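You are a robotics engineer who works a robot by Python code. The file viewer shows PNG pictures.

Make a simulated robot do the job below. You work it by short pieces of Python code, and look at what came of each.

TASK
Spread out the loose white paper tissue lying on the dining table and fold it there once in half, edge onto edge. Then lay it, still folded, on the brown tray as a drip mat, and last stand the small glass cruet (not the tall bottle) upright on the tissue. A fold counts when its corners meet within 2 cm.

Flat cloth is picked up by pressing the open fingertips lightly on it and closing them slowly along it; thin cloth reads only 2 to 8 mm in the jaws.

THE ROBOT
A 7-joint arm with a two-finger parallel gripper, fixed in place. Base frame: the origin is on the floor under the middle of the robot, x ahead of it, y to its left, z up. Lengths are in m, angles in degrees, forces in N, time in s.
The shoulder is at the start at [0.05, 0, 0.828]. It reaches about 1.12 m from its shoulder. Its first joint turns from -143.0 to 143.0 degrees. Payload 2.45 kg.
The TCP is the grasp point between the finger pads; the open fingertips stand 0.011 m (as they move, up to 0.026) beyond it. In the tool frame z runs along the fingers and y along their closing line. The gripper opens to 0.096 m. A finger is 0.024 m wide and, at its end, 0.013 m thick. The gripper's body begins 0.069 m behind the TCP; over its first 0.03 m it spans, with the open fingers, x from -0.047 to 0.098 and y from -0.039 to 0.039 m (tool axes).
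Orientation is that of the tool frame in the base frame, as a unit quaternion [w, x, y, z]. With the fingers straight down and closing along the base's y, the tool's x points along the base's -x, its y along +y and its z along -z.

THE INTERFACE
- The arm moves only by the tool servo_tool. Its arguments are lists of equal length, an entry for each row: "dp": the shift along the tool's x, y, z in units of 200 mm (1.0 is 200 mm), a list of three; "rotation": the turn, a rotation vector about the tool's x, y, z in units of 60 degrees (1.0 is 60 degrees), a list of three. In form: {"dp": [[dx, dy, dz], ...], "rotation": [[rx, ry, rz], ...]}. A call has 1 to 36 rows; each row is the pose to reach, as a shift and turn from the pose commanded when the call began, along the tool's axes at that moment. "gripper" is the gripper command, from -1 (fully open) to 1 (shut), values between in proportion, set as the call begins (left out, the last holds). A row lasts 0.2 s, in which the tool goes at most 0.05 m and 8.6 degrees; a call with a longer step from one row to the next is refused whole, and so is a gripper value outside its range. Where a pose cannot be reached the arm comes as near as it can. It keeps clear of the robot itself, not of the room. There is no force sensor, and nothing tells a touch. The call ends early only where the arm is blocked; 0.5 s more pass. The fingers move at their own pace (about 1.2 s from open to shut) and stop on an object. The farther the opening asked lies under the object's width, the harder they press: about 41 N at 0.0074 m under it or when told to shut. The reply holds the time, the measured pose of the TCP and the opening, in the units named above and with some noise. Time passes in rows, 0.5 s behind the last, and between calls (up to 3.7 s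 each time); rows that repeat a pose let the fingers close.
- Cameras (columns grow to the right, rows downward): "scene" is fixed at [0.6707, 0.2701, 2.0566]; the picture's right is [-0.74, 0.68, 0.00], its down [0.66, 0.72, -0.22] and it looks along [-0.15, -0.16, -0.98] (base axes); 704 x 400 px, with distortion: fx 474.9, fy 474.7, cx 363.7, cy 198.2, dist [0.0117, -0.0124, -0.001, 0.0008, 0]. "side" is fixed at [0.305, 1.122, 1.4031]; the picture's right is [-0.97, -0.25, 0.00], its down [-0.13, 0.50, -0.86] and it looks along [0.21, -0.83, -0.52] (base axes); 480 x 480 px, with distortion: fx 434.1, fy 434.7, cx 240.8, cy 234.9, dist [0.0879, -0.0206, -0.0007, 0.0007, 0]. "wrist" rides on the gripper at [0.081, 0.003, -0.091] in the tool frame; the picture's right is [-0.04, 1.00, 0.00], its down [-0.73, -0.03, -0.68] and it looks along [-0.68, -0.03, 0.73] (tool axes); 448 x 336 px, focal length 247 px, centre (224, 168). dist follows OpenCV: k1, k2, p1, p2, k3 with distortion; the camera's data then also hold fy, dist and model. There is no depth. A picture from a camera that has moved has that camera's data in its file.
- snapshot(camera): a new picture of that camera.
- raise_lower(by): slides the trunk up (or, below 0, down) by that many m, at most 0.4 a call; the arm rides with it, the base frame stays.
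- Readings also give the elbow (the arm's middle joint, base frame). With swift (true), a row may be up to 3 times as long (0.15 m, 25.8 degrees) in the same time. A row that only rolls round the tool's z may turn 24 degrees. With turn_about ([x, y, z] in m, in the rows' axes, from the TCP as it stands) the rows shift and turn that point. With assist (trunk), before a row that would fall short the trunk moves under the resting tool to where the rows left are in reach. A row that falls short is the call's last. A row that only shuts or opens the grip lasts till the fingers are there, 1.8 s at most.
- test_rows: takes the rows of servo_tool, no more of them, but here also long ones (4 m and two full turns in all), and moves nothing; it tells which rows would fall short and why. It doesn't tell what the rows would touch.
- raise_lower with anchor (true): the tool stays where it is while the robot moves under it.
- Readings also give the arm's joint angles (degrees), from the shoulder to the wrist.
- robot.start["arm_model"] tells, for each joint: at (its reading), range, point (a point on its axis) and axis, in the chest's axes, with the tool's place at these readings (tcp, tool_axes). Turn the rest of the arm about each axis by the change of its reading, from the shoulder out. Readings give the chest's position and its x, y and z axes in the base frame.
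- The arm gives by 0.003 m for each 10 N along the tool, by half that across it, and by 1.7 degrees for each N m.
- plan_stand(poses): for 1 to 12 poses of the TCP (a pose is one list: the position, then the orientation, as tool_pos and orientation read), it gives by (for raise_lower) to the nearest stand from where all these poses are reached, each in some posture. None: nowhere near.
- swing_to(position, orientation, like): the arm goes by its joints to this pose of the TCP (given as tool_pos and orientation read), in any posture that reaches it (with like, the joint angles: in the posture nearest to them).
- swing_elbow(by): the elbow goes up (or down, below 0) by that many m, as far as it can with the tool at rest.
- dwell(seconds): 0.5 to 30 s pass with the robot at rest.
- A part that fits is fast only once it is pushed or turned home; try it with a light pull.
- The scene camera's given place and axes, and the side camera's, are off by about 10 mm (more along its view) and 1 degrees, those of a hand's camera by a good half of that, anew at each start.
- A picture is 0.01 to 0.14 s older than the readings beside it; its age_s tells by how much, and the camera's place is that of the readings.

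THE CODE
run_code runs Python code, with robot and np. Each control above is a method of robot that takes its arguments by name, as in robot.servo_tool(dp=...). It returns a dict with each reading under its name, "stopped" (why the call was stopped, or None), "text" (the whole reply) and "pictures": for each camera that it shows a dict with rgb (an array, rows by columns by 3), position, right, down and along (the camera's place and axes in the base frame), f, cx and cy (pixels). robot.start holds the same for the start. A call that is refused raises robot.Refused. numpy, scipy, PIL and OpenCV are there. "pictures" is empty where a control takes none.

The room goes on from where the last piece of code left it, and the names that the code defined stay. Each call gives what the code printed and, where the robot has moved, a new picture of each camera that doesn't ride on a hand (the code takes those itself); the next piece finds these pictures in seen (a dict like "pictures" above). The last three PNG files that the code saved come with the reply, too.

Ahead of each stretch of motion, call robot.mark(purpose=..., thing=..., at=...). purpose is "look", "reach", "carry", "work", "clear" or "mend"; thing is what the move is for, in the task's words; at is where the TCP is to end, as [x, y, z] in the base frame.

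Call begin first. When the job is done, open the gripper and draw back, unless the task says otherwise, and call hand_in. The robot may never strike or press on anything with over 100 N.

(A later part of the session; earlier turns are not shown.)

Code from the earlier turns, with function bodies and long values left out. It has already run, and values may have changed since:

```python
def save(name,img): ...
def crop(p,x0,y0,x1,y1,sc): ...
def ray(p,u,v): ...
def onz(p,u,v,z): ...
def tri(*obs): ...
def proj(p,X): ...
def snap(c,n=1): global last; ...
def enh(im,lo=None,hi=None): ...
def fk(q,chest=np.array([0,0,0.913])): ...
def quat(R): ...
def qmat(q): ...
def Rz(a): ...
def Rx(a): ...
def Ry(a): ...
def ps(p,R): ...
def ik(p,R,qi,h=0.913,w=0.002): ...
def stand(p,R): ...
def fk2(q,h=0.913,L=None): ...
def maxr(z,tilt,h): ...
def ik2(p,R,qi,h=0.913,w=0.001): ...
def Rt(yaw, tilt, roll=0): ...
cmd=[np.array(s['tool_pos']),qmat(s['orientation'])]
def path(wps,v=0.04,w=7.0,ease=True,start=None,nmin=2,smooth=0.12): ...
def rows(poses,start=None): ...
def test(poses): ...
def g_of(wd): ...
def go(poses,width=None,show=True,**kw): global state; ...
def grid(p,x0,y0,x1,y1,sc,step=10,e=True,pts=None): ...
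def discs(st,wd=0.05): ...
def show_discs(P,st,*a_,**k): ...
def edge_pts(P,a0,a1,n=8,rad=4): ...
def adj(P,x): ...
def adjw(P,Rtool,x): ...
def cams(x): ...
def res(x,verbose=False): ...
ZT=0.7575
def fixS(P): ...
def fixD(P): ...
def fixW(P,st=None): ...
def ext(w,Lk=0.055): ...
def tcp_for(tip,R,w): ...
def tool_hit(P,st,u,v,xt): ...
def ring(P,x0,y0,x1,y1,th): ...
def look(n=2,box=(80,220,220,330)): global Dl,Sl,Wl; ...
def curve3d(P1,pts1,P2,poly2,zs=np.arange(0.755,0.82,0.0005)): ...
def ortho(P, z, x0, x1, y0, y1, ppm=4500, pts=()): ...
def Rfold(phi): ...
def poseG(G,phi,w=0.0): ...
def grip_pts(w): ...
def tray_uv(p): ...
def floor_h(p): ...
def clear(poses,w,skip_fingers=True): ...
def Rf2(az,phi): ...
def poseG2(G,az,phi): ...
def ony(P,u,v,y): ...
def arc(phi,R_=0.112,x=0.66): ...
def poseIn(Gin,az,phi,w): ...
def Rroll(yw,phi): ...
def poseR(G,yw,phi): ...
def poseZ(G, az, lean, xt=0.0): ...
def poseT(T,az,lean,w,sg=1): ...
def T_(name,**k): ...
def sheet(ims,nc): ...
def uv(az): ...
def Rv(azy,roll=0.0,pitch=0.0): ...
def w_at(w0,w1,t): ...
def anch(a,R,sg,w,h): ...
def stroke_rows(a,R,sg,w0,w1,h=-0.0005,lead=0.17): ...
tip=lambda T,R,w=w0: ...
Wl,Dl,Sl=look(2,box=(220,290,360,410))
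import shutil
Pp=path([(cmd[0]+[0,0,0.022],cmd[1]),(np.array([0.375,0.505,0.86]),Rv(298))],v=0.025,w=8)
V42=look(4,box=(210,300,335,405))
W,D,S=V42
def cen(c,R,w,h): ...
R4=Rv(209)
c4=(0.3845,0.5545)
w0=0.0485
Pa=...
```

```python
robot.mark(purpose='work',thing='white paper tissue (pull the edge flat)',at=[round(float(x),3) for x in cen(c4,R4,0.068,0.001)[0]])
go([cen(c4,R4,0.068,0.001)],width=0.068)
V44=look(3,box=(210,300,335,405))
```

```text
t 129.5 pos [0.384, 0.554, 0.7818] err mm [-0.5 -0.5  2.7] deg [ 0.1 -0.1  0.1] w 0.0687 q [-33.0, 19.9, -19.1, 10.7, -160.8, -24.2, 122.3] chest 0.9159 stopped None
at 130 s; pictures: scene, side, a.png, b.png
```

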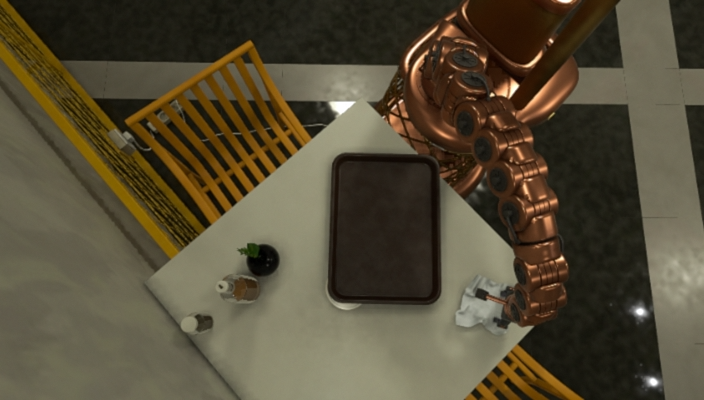

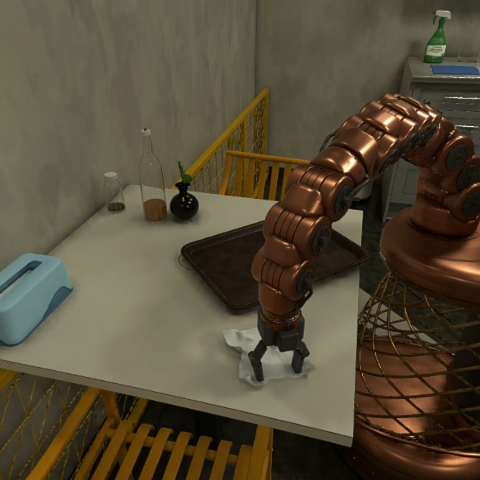

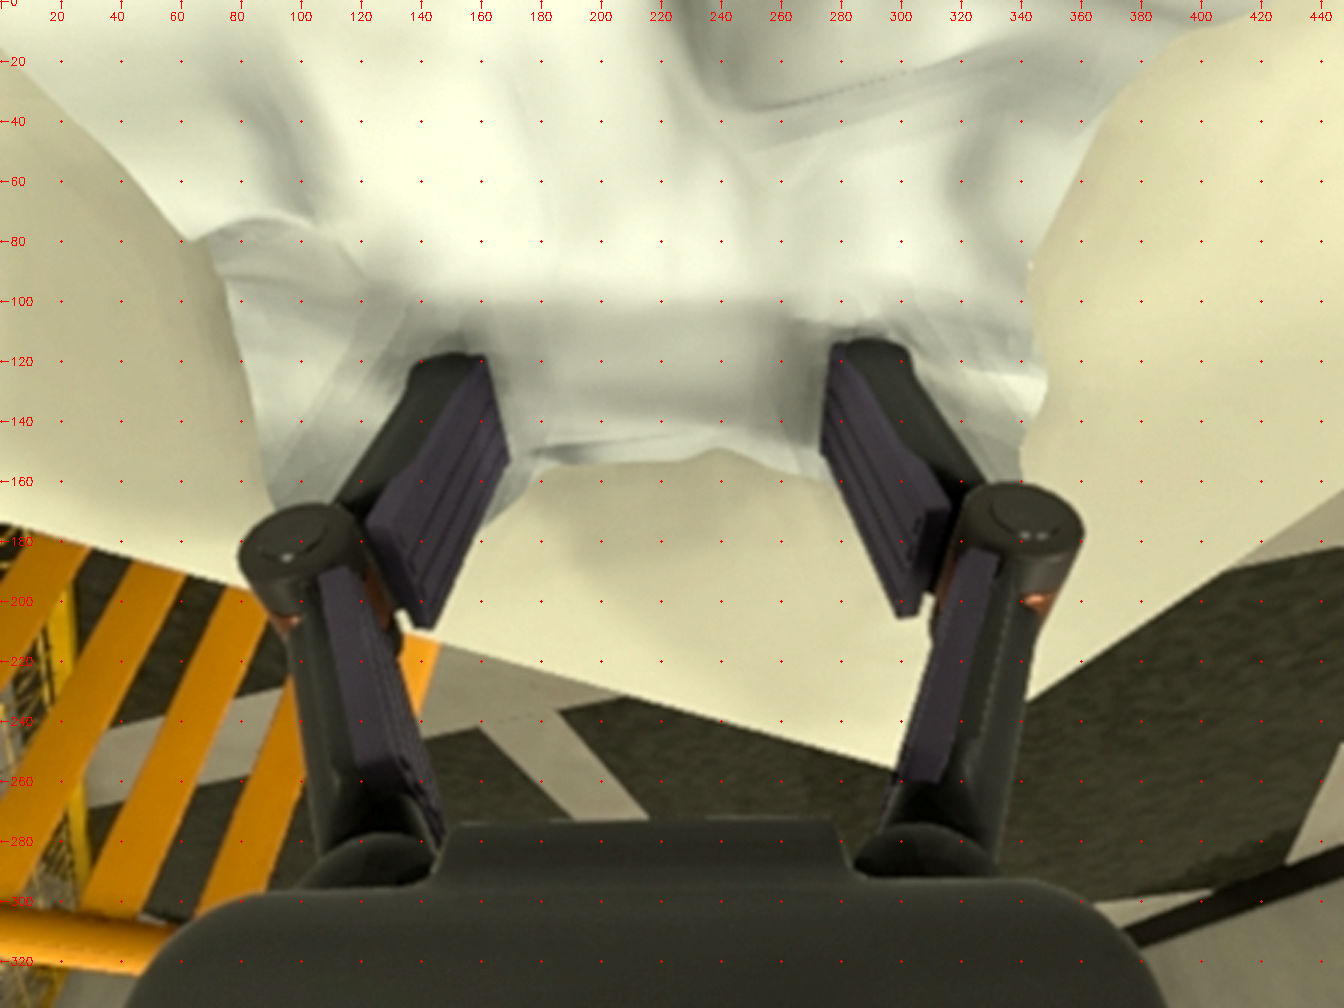

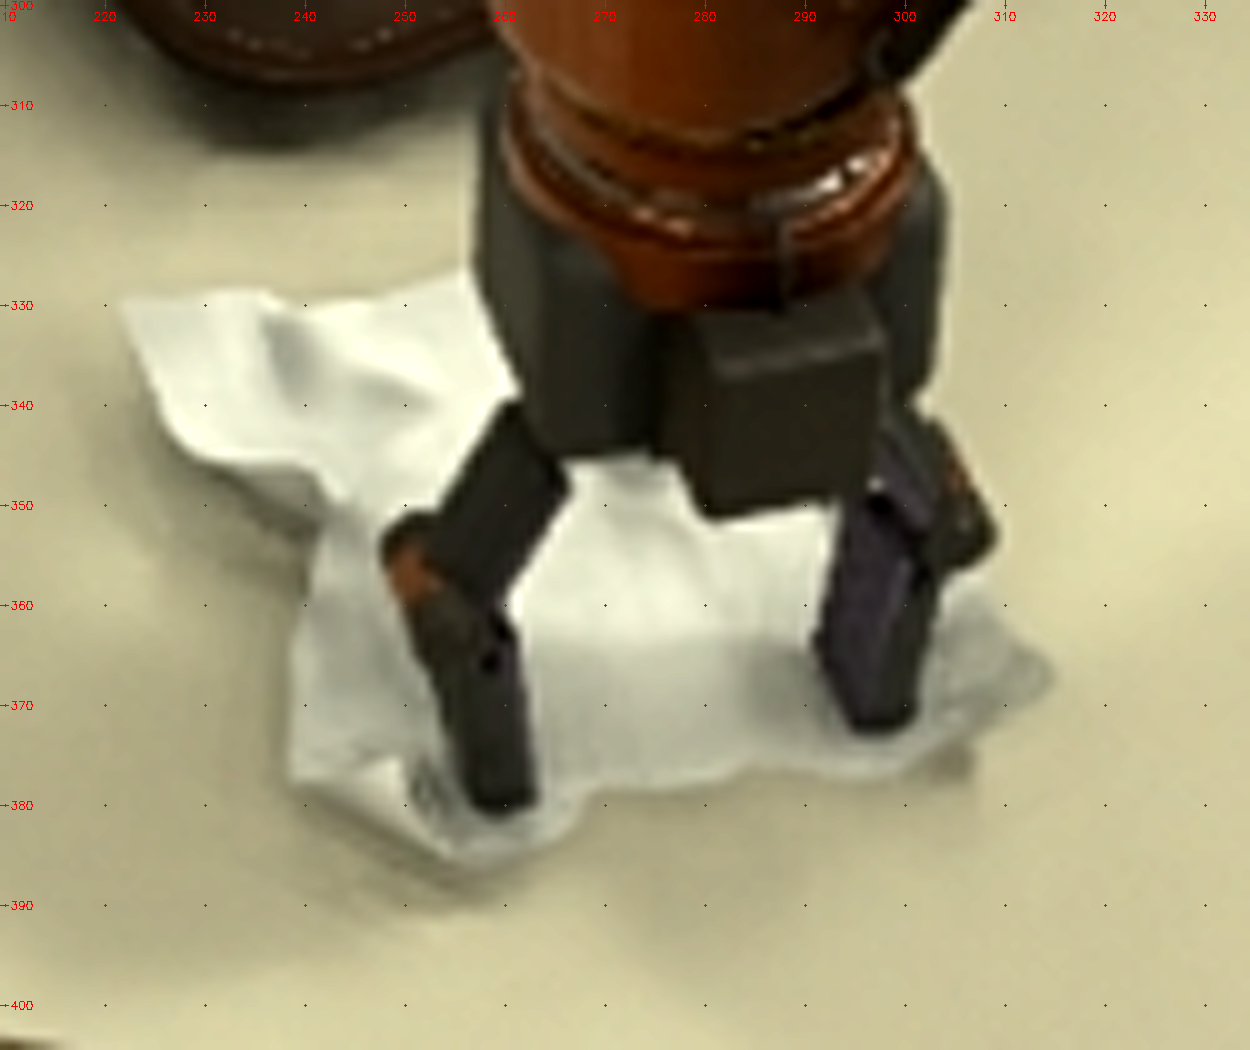

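```python
Pp=path([(cmd[0]+[0,0,0.022],cmd[1]),(np.array([0.397,0.53,0.84]),Rv(245)),(np.array([0.425,0.497,0.855]),Rv(297))],v=0.025,w=8.3)
print(test(Pp))
robot.mark(purpose='reach',thing='white paper tissue (fold line)',at=[0.425,0.497,0.855])
go(Pp)
V45=look(4,box=(210,300,335,405))
save('c.png',grid(Sl,430,250,550,360,9))
```

```text
every row is in reach
t 133.2 pos [0.4251, 0.4985, 0.8567] err mm [0.1 1.5 1.7] deg [ 0.  -0.1  0.4] w 0.0682 q [-7.9, 17.0, -29.8, 6.5, -147.2, -28.9, 31.4] chest 0.9163 stopped None
at 133 s; pictures: scene, side, a.png, b.png, c.png
```

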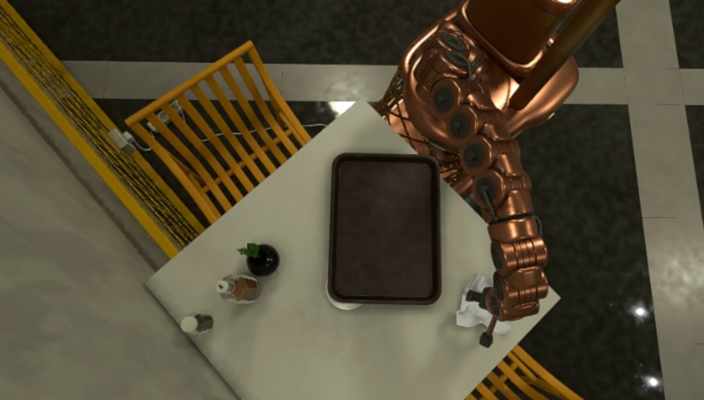

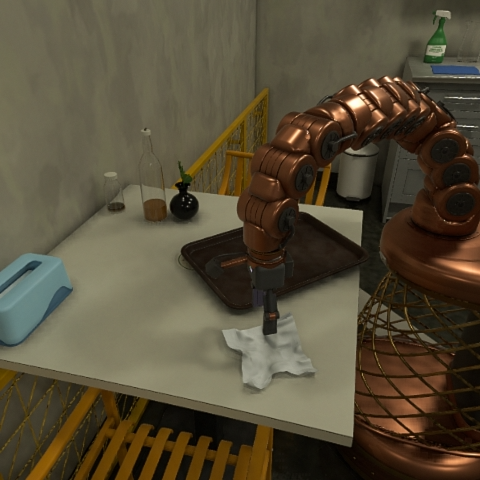

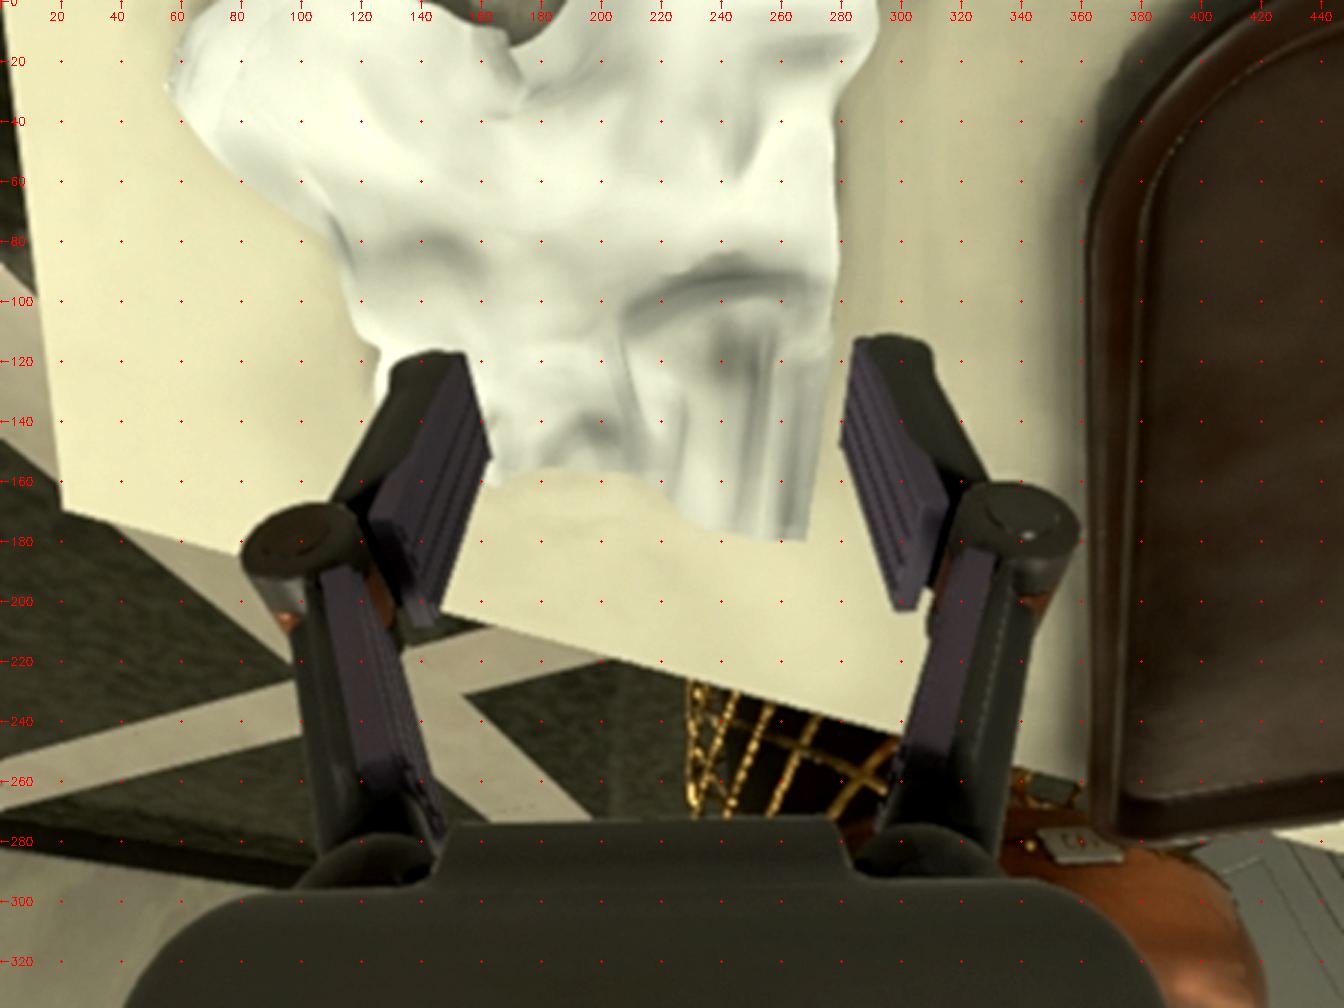

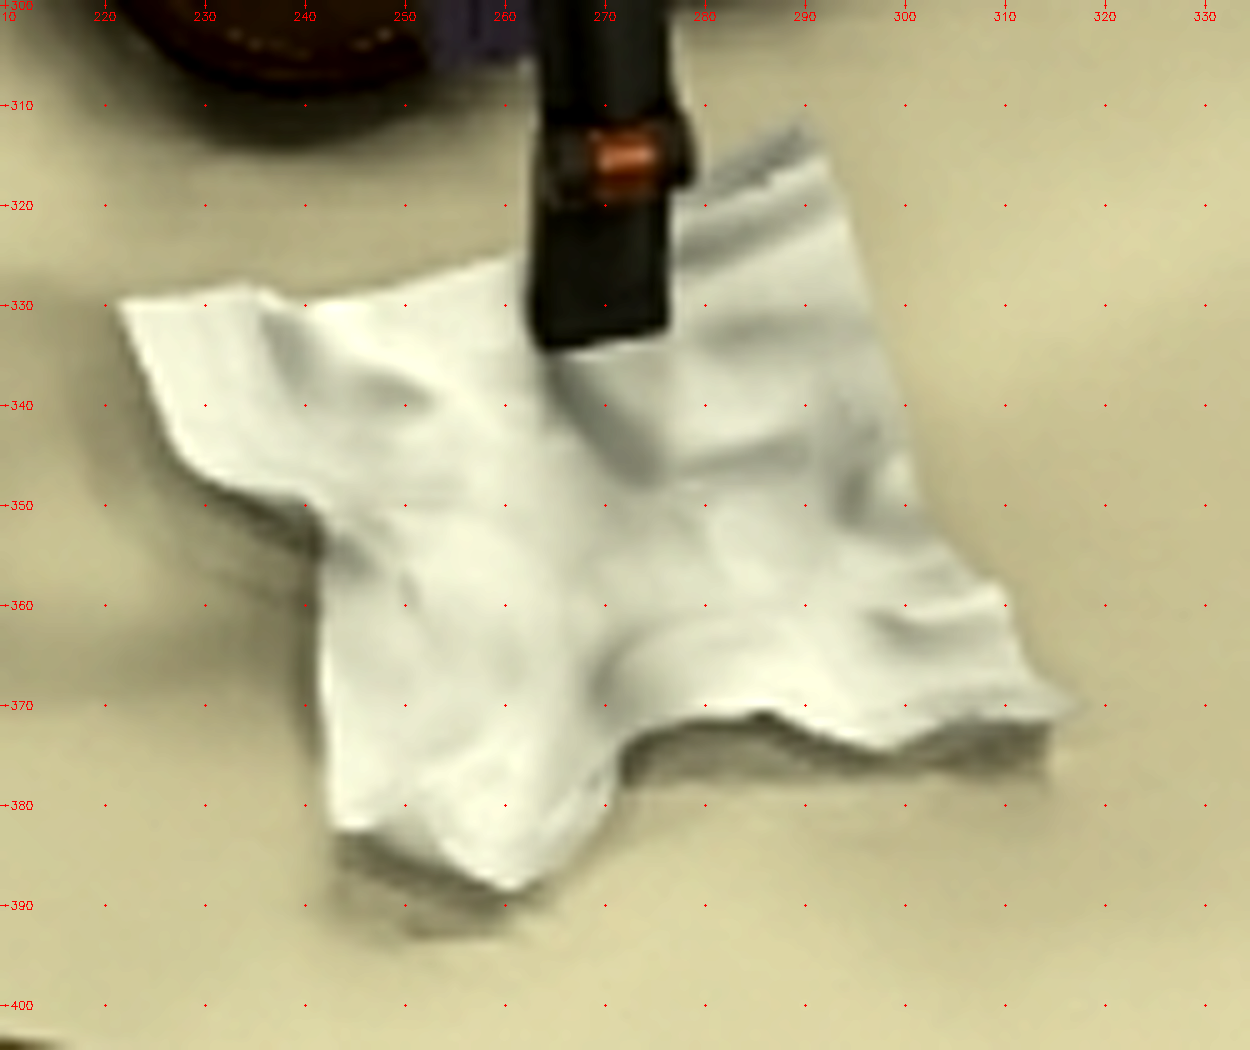

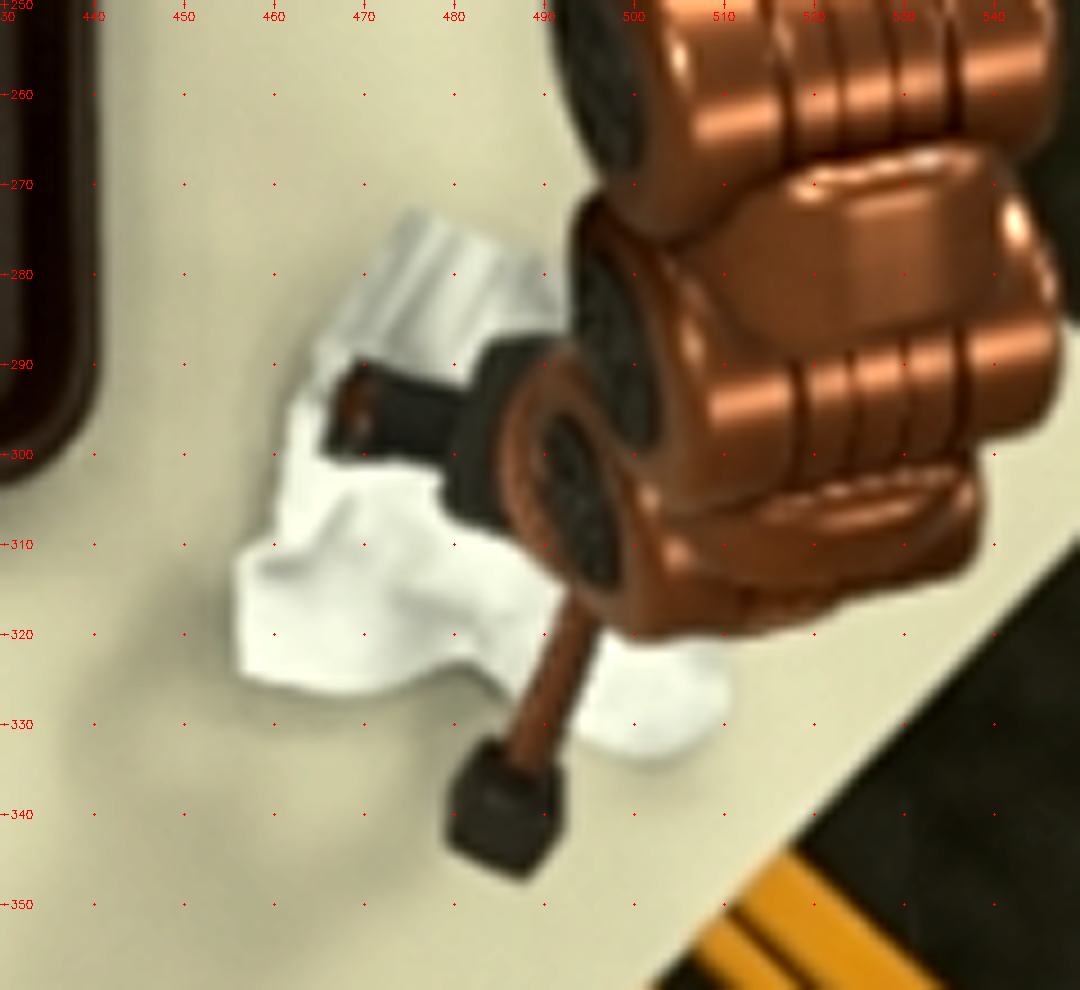

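```python
W,D,S=V45
B=T_('B',D=(221.5,329.5),S=(456.5,324))
A=T_('A',W=(268,180),S=(476,272.5),D=(290,311.5))
for h in (0.01,0.02):print('D',onz(D,317.5,370.5,ZT+h))
T_('ADarch',D=(309,358),W=(164,162))
T_('CDhump',D=(286,370.5),W=(124,116))
T_('BChump',D=(241,350),S=(481,323),W=(168,10))
T_('ABpleat',D=(235,328),S=(456,311),W=(291,12))
T_('ADvalley',D=(300,345),W=(212,158))
for d in [(250,378),(252,377),(249,380)]: T_('C',D=d,W=(55,29))
T_('ABmid',D=(261,325),W=(279,84))
save('a.png',ortho(W,ZT+0.008,0.29,0.53,0.39,0.63))
save('b.png',grid(W,40,0,140,70,12,step=10))
save('c.png',grid(D,235,365,280,395,26,step=5))
```

```text
B [0.5086 0.5007 0.7839] h 26 [0.9 0.9]
A [0.3807 0.4386 0.8075] h 50 [0.9 1.6 1.2]
D [0.3123 0.5413 0.7675]
D [0.3121 0.5505 0.7775]
ADarch [0.3306 0.5177 0.7708] h 13 [0.6 0.6]
CDhump [0.3673 0.5611 0.7731] h 16 [0.5 0.5]
BChump [0.4574 0.5455 0.7843] h 27 [0.5 3.2 3.4]
ABpleat [0.4853 0.4794 0.7732] h 16 [2.1 2.5 1.7]
ADvalley [0.3511 0.4777 0.7629] h 5 [3.2 3.2]
C [0.4223 0.6062 0.7881] h 31 [2.4 2.4]
C [0.4209 0.6052 0.7889] h 31 [0.5 0.5]
C [0.4224 0.6079 0.7855] h 28 [3.7 3.7]
ABmid [0.4401 0.4589 0.7719] h 14 [3.5 3.5]
at 133 s; pictures: a.png, b.png, c.png
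```

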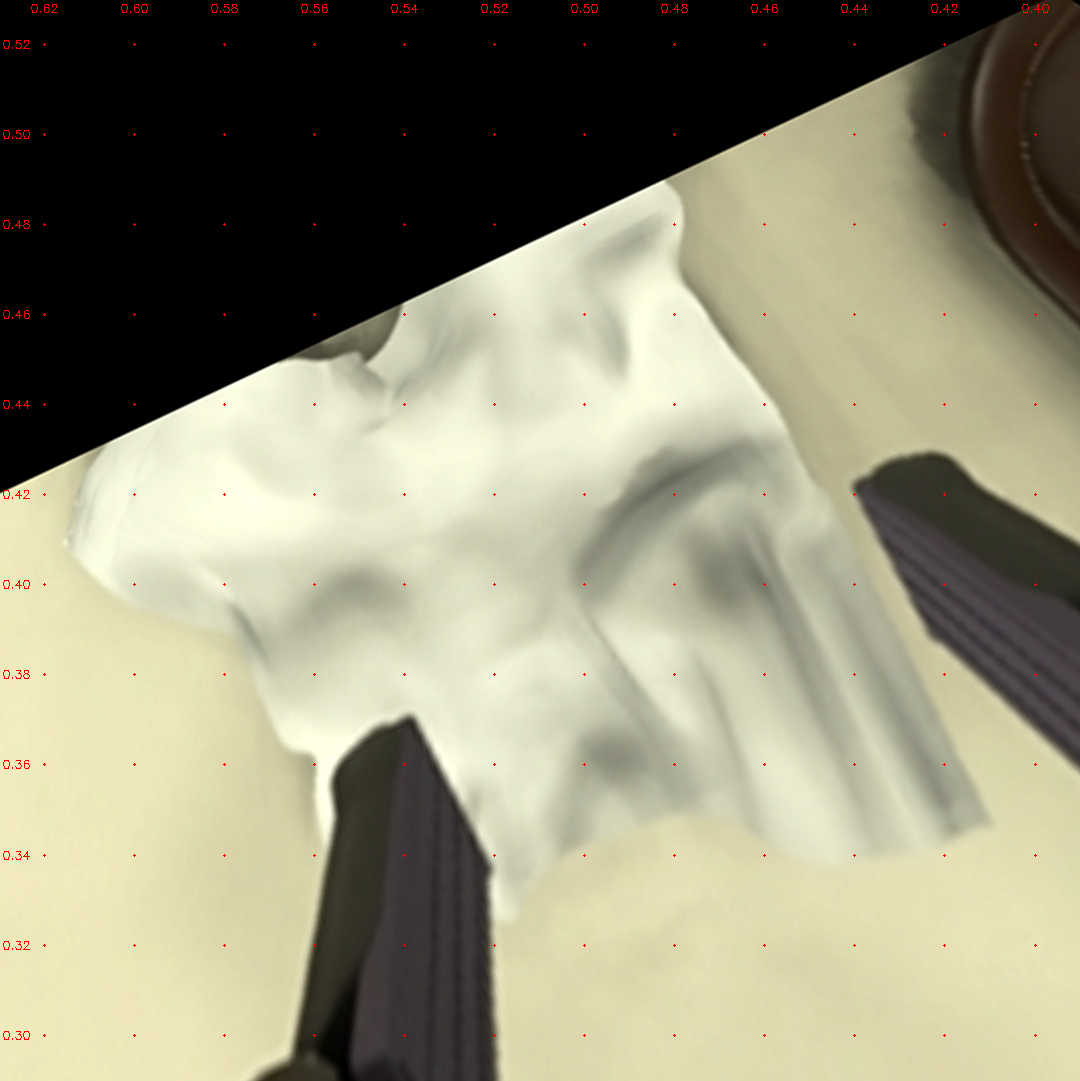

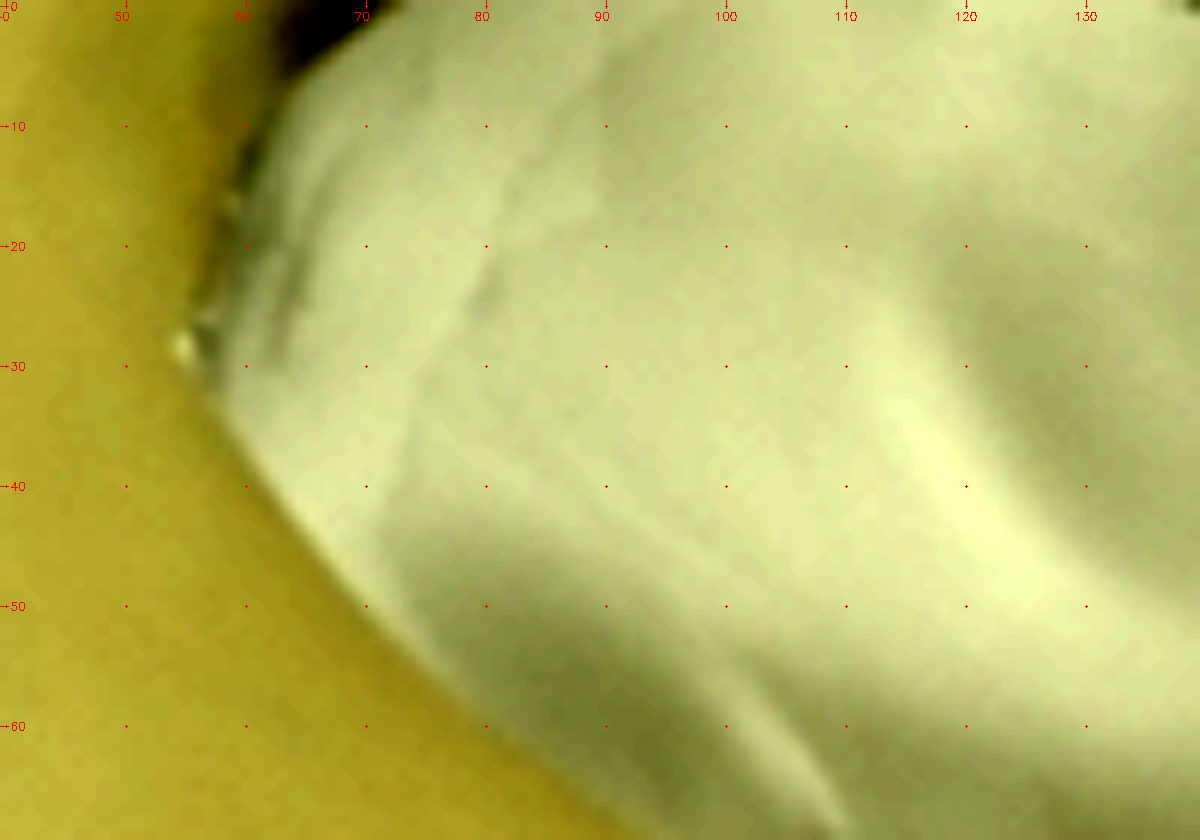

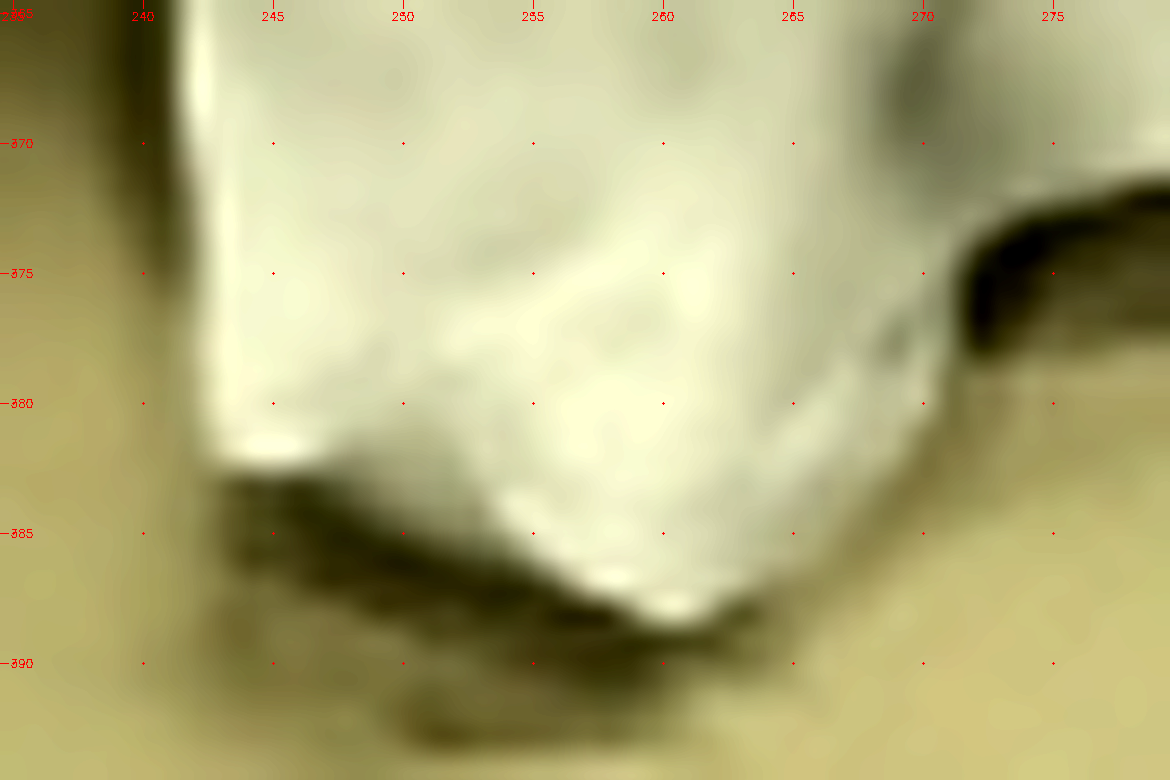

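```python
a5=np.array([0.4125,0.573,0]);R5=Rv(254,-4);w0=0.007
Pa=path([anch(a5,Rv(260,-3),1,w0,0.05),anch(a5,R5,1,w0,0.02),anch(a5,R5,1,w0,0.008)],v=0.016,w=8)+[anch(a5,R5,1,w0,0.004),anch(a5,R5,1,w0,0.002)]
Ps=[anch(a5,Rv(254,-4),1,0.028,0.002),anch(a5,Rv(254,-3.3),1,0.044,0.002)]
print(test(Pa+Ps+[anch(a5,Rv(254,-0.5),1,0.056,0.001)]),len(Pa))
robot.mark(purpose='reach',thing='white paper tissue (curled corner)',at=[round(float(x),3) for x in Pa[-1][0]])
go(Pa,width=w0)
V46=look(2,box=(215,330,305,405));shutil.copy('a.png','c.png')
```

```text
would fall short: row 14, 15 (row 14: joint 5 at its end (1 is at the shoulder); short by 0.009 m and 1.0 degrees; another posture of the arm reaches the last pose; with assist the robot looks for a place from which the rows are in reach) 12
t 135.7 pos [0.4128, 0.5754, 0.7868] err mm [-0.2  0.8  1.5] deg [ 0.  -0.1  0.1] w 0.0064 q [-27.7, 21.4, -20.8, 8.1, -162.0, -24.7, 78.5] chest 0.9164 stopped None
at 136 s; pictures: scene, side, a.png, b.png, c.png
```

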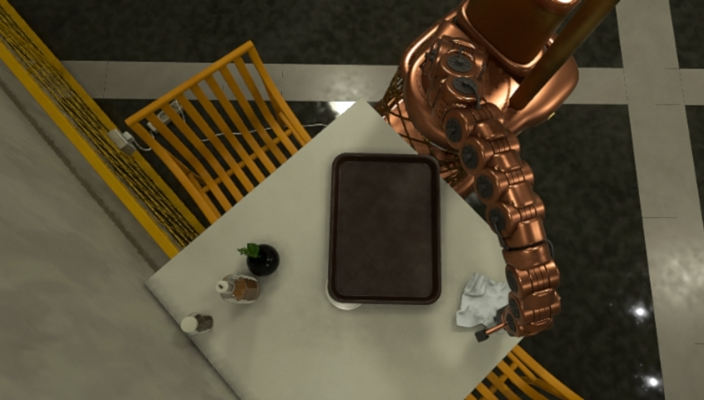

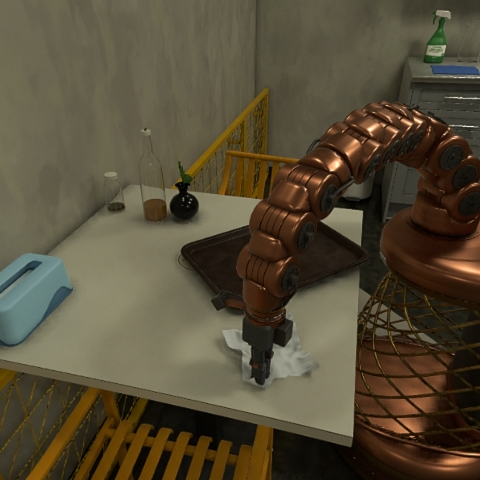

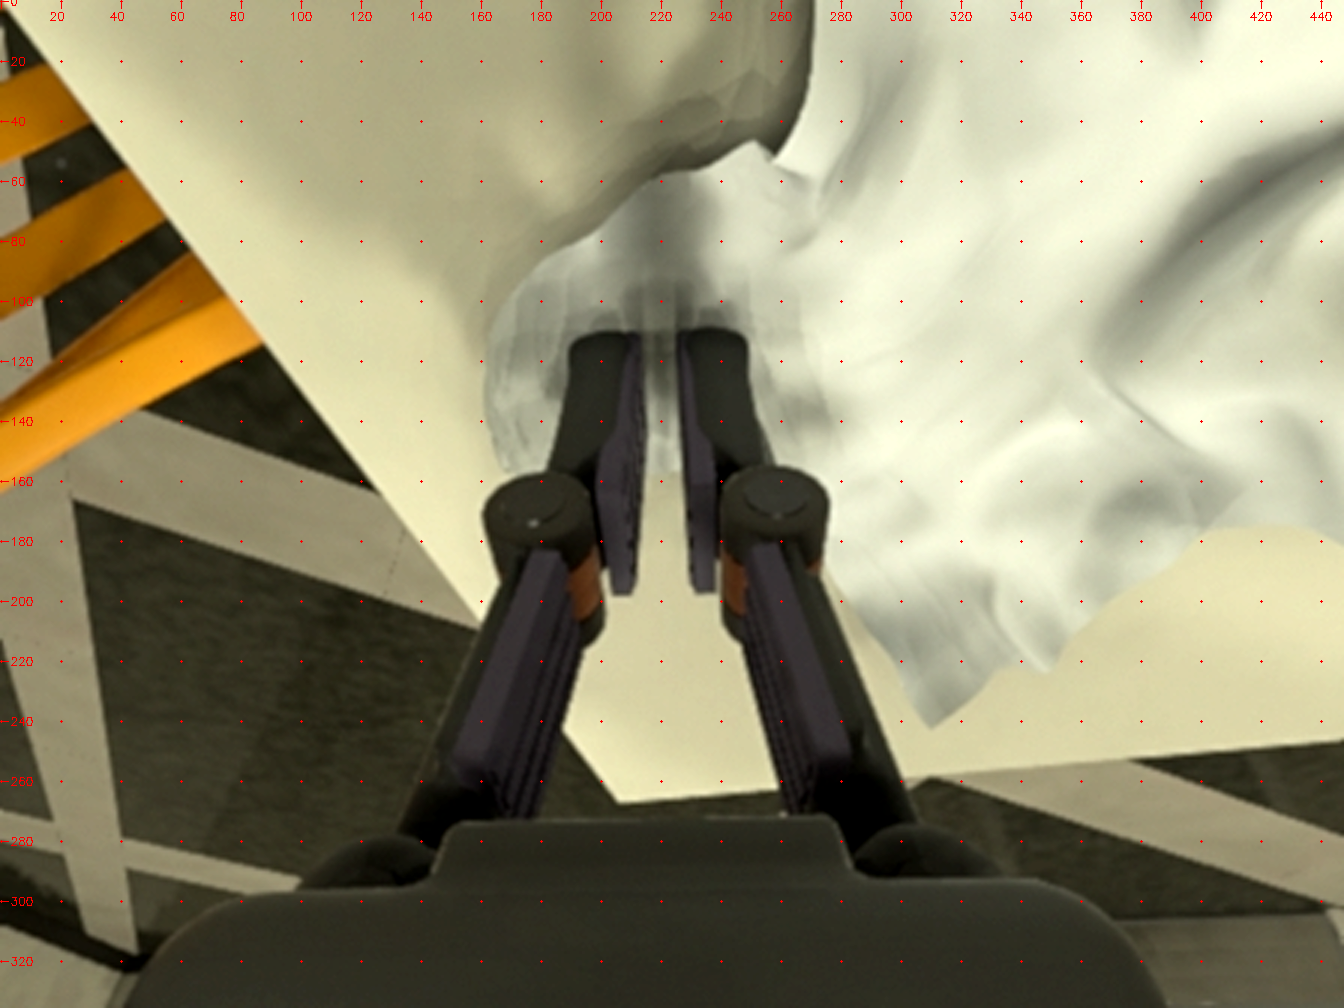

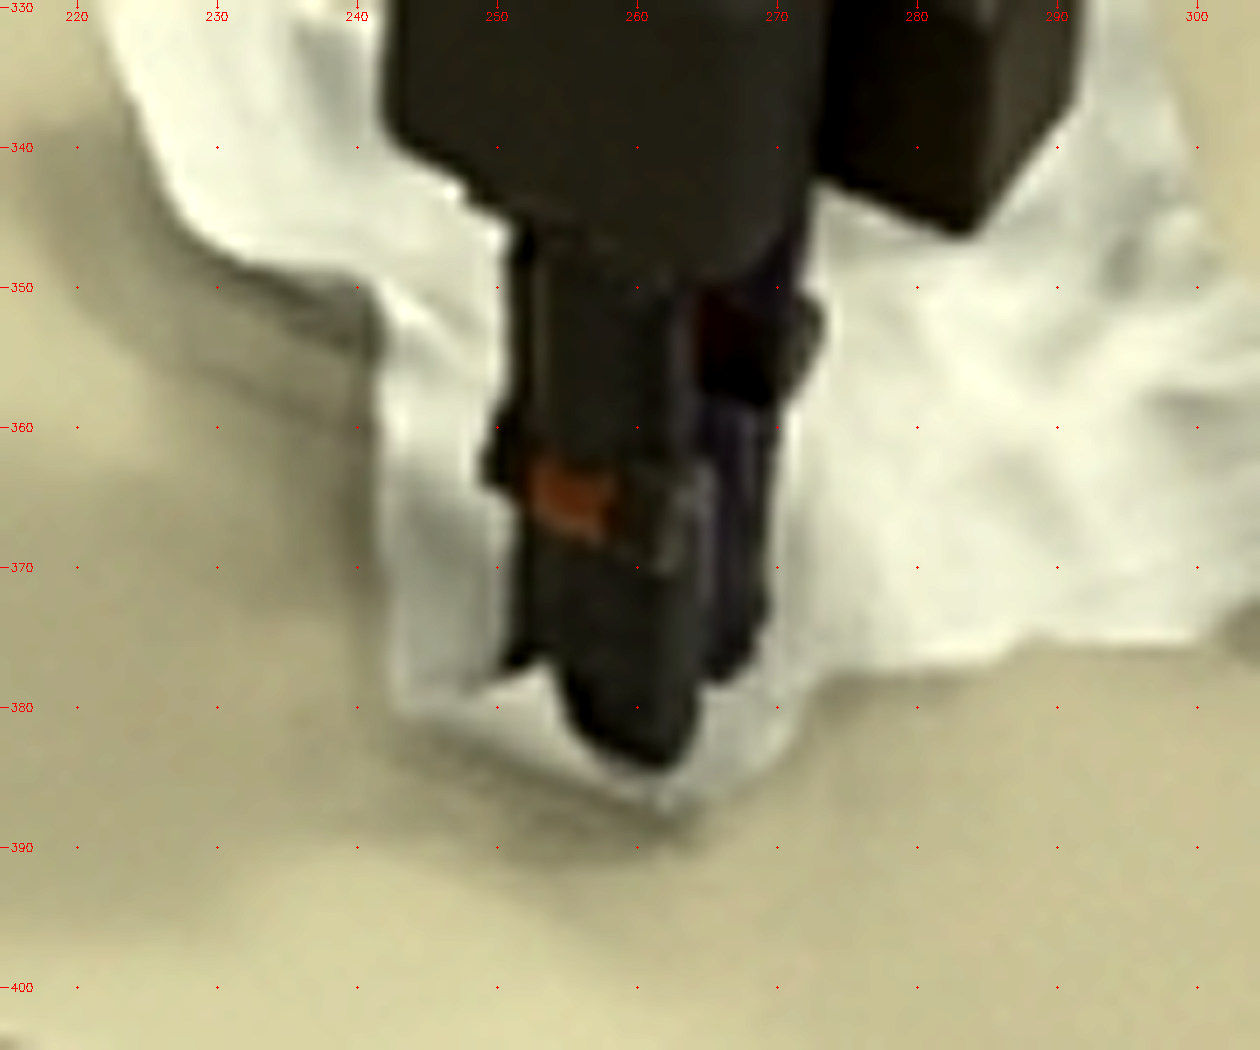

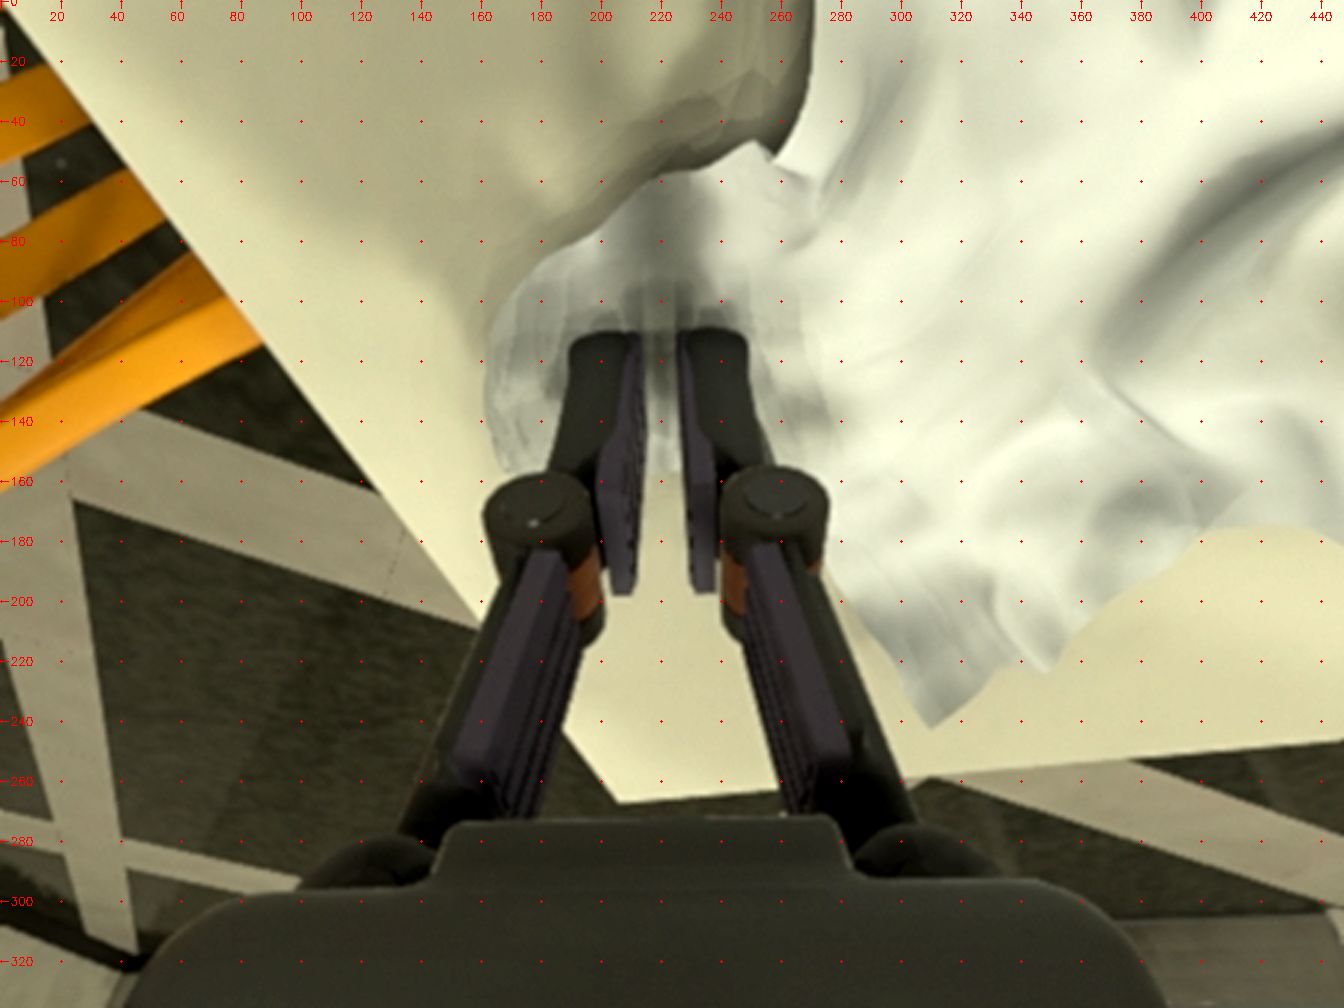

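```python
def anc_c(c,R,sg,w,h):
    # like anch, but the midpoint between the fingertips is over c
    a=np.array([c[0],c[1],0])+sg*w/2*np.array([R[0,1],R[1,1],0]);return anch(a,R,sg,w,h)
c5=np.array([0.4135,0.5765])
Ps=[anc_c(c5+[-0.003,0.001],Rv(254,-4),1,0.03,0.002),anc_c(c5+[-0.007,0.002],Rv(254,-3.0),1,0.047,0.0015)]
print(test(Ps+[anc_c(c5+[-0.01,0.003],Rv(254,-0.5),1,0.056,0.001)]))
robot.mark(purpose='work',thing='white paper tissue (flatten the curled corner)',at=[round(float(x),3) for x in Ps[-1][0]])
go(Ps,width=0.047)
V47=look(3,box=(215,330,305,405))
```

```text
would fall short: row 3 (row 3: joint 5 at its end (1 is at the shoulder); short by 0.003 m and 2.0 degrees; another posture of the arm reaches the last pose; with assist the robot looks for a place from which the rows are in reach)
t 137.1 pos [0.4054, 0.5788, 0.7857] err mm [-0.7  1.5  1.1] deg [0.1 0.2 0.1] w 0.0469 q [-28.2, 21.7, -20.8, 7.7, -162.7, -25.3, 79.6] chest 0.9162 stopped None
at 137 s; pictures: scene, side, a.png, b.png
```

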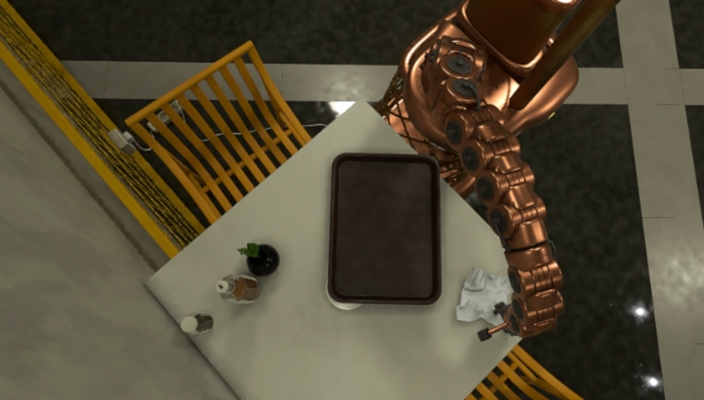

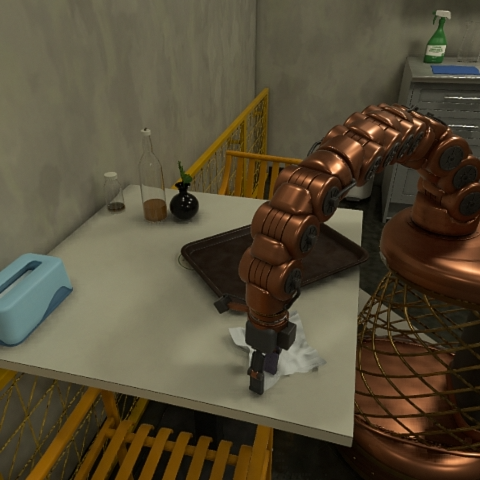

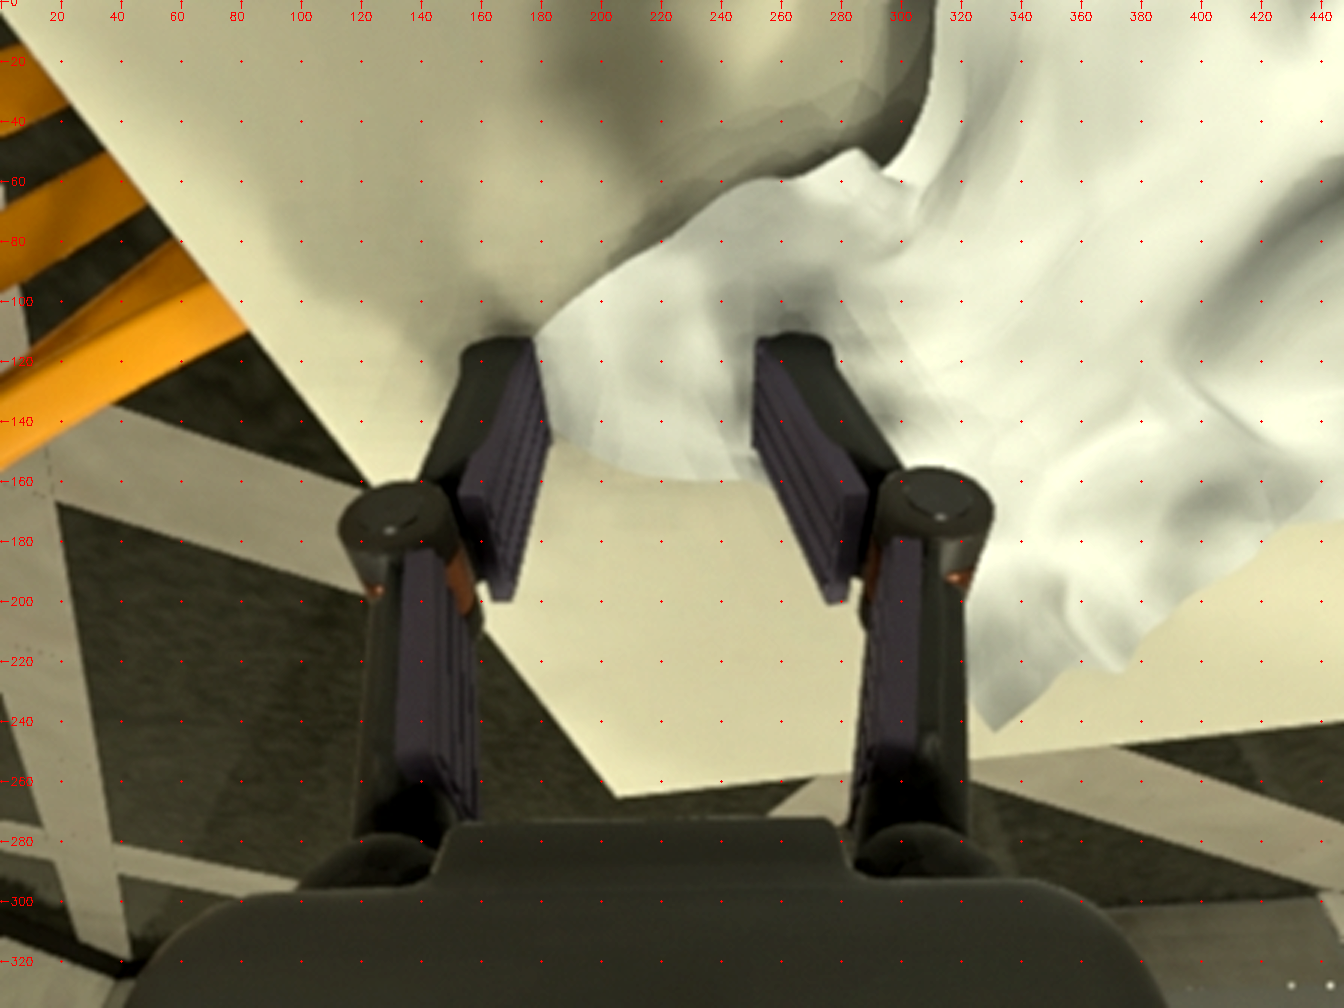

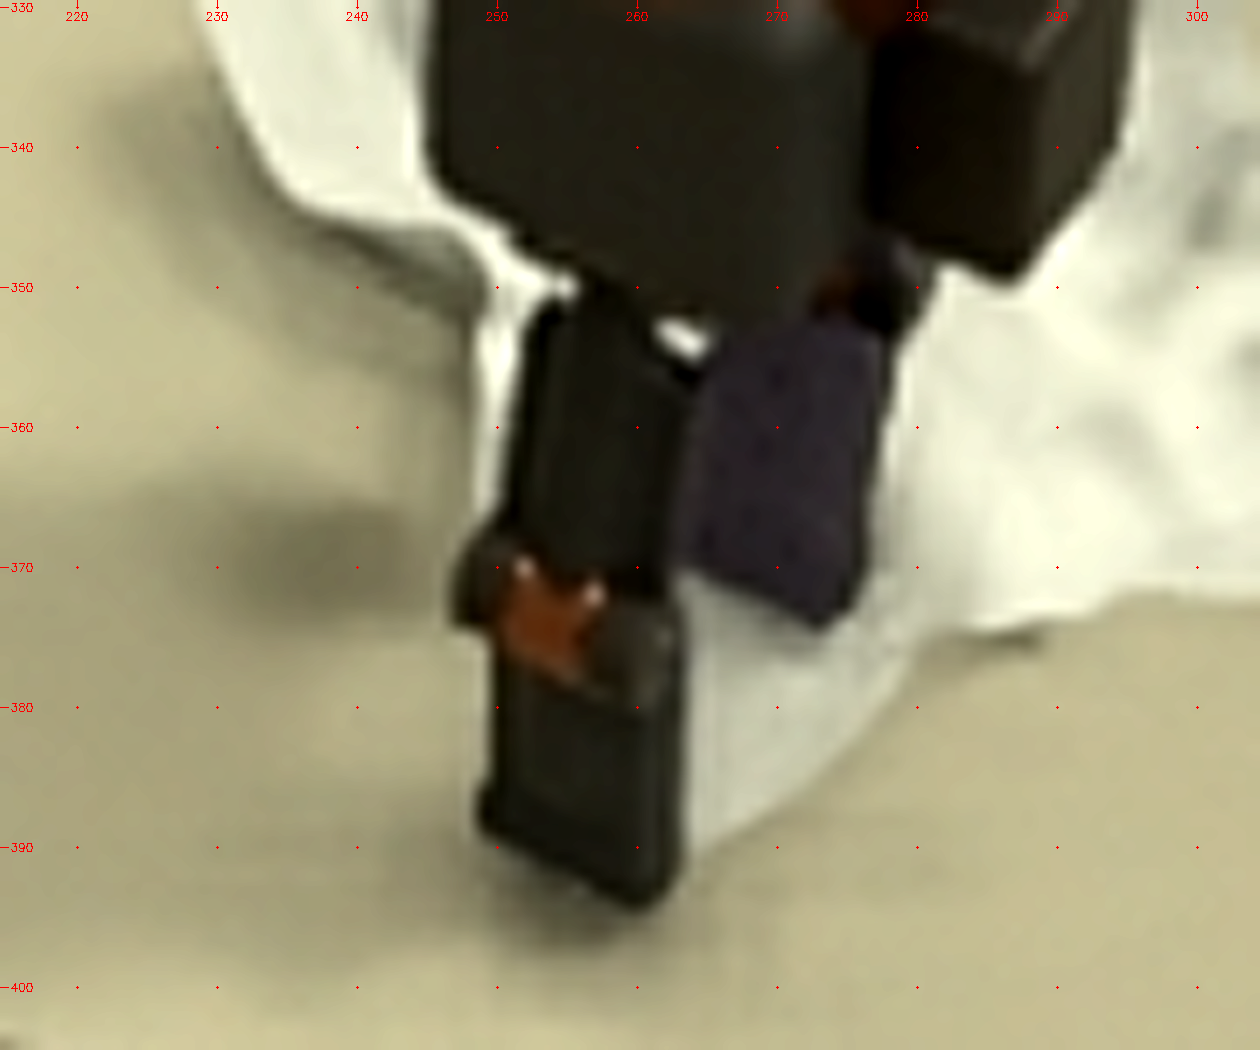

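```python
c5b=np.array([0.399,0.567])
Ps=[anc_c(c5b+[0.003,0.005],Rv(254,-1.5),1,0.047,0.0015),anc_c(c5b,Rv(254,0.0),1,0.047,0.001)]
print(test(Ps))
go(Ps)
go([anc_c(c5b,Rv(254,0.0),1,0.034,0.0015)],width=0.034)
V48=look(3,box=(215,320,305,405))
```

```text
every row is in reach
t 138.0 pos [0.3984, 0.5686, 0.7853] err mm [-0.6  1.6  2.4] deg [0.7 0.  0.1] w 0.0466 q [-28.6, 21.6, -20.8, 7.7, -163.1, -26.2, 80.1] chest 0.9163 stopped None
t 139.1 pos [0.3989, 0.5678, 0.7866] err mm [-0.1  0.8  2. ] deg [-0.2 -0.1  0. ] w 0.0336 q [-28.7, 21.8, -20.7, 7.3, -164.0, -26.7, 80.6] chest 0.9163 stopped None
at 139 s; pictures: scene, side, a.png, b.png
```

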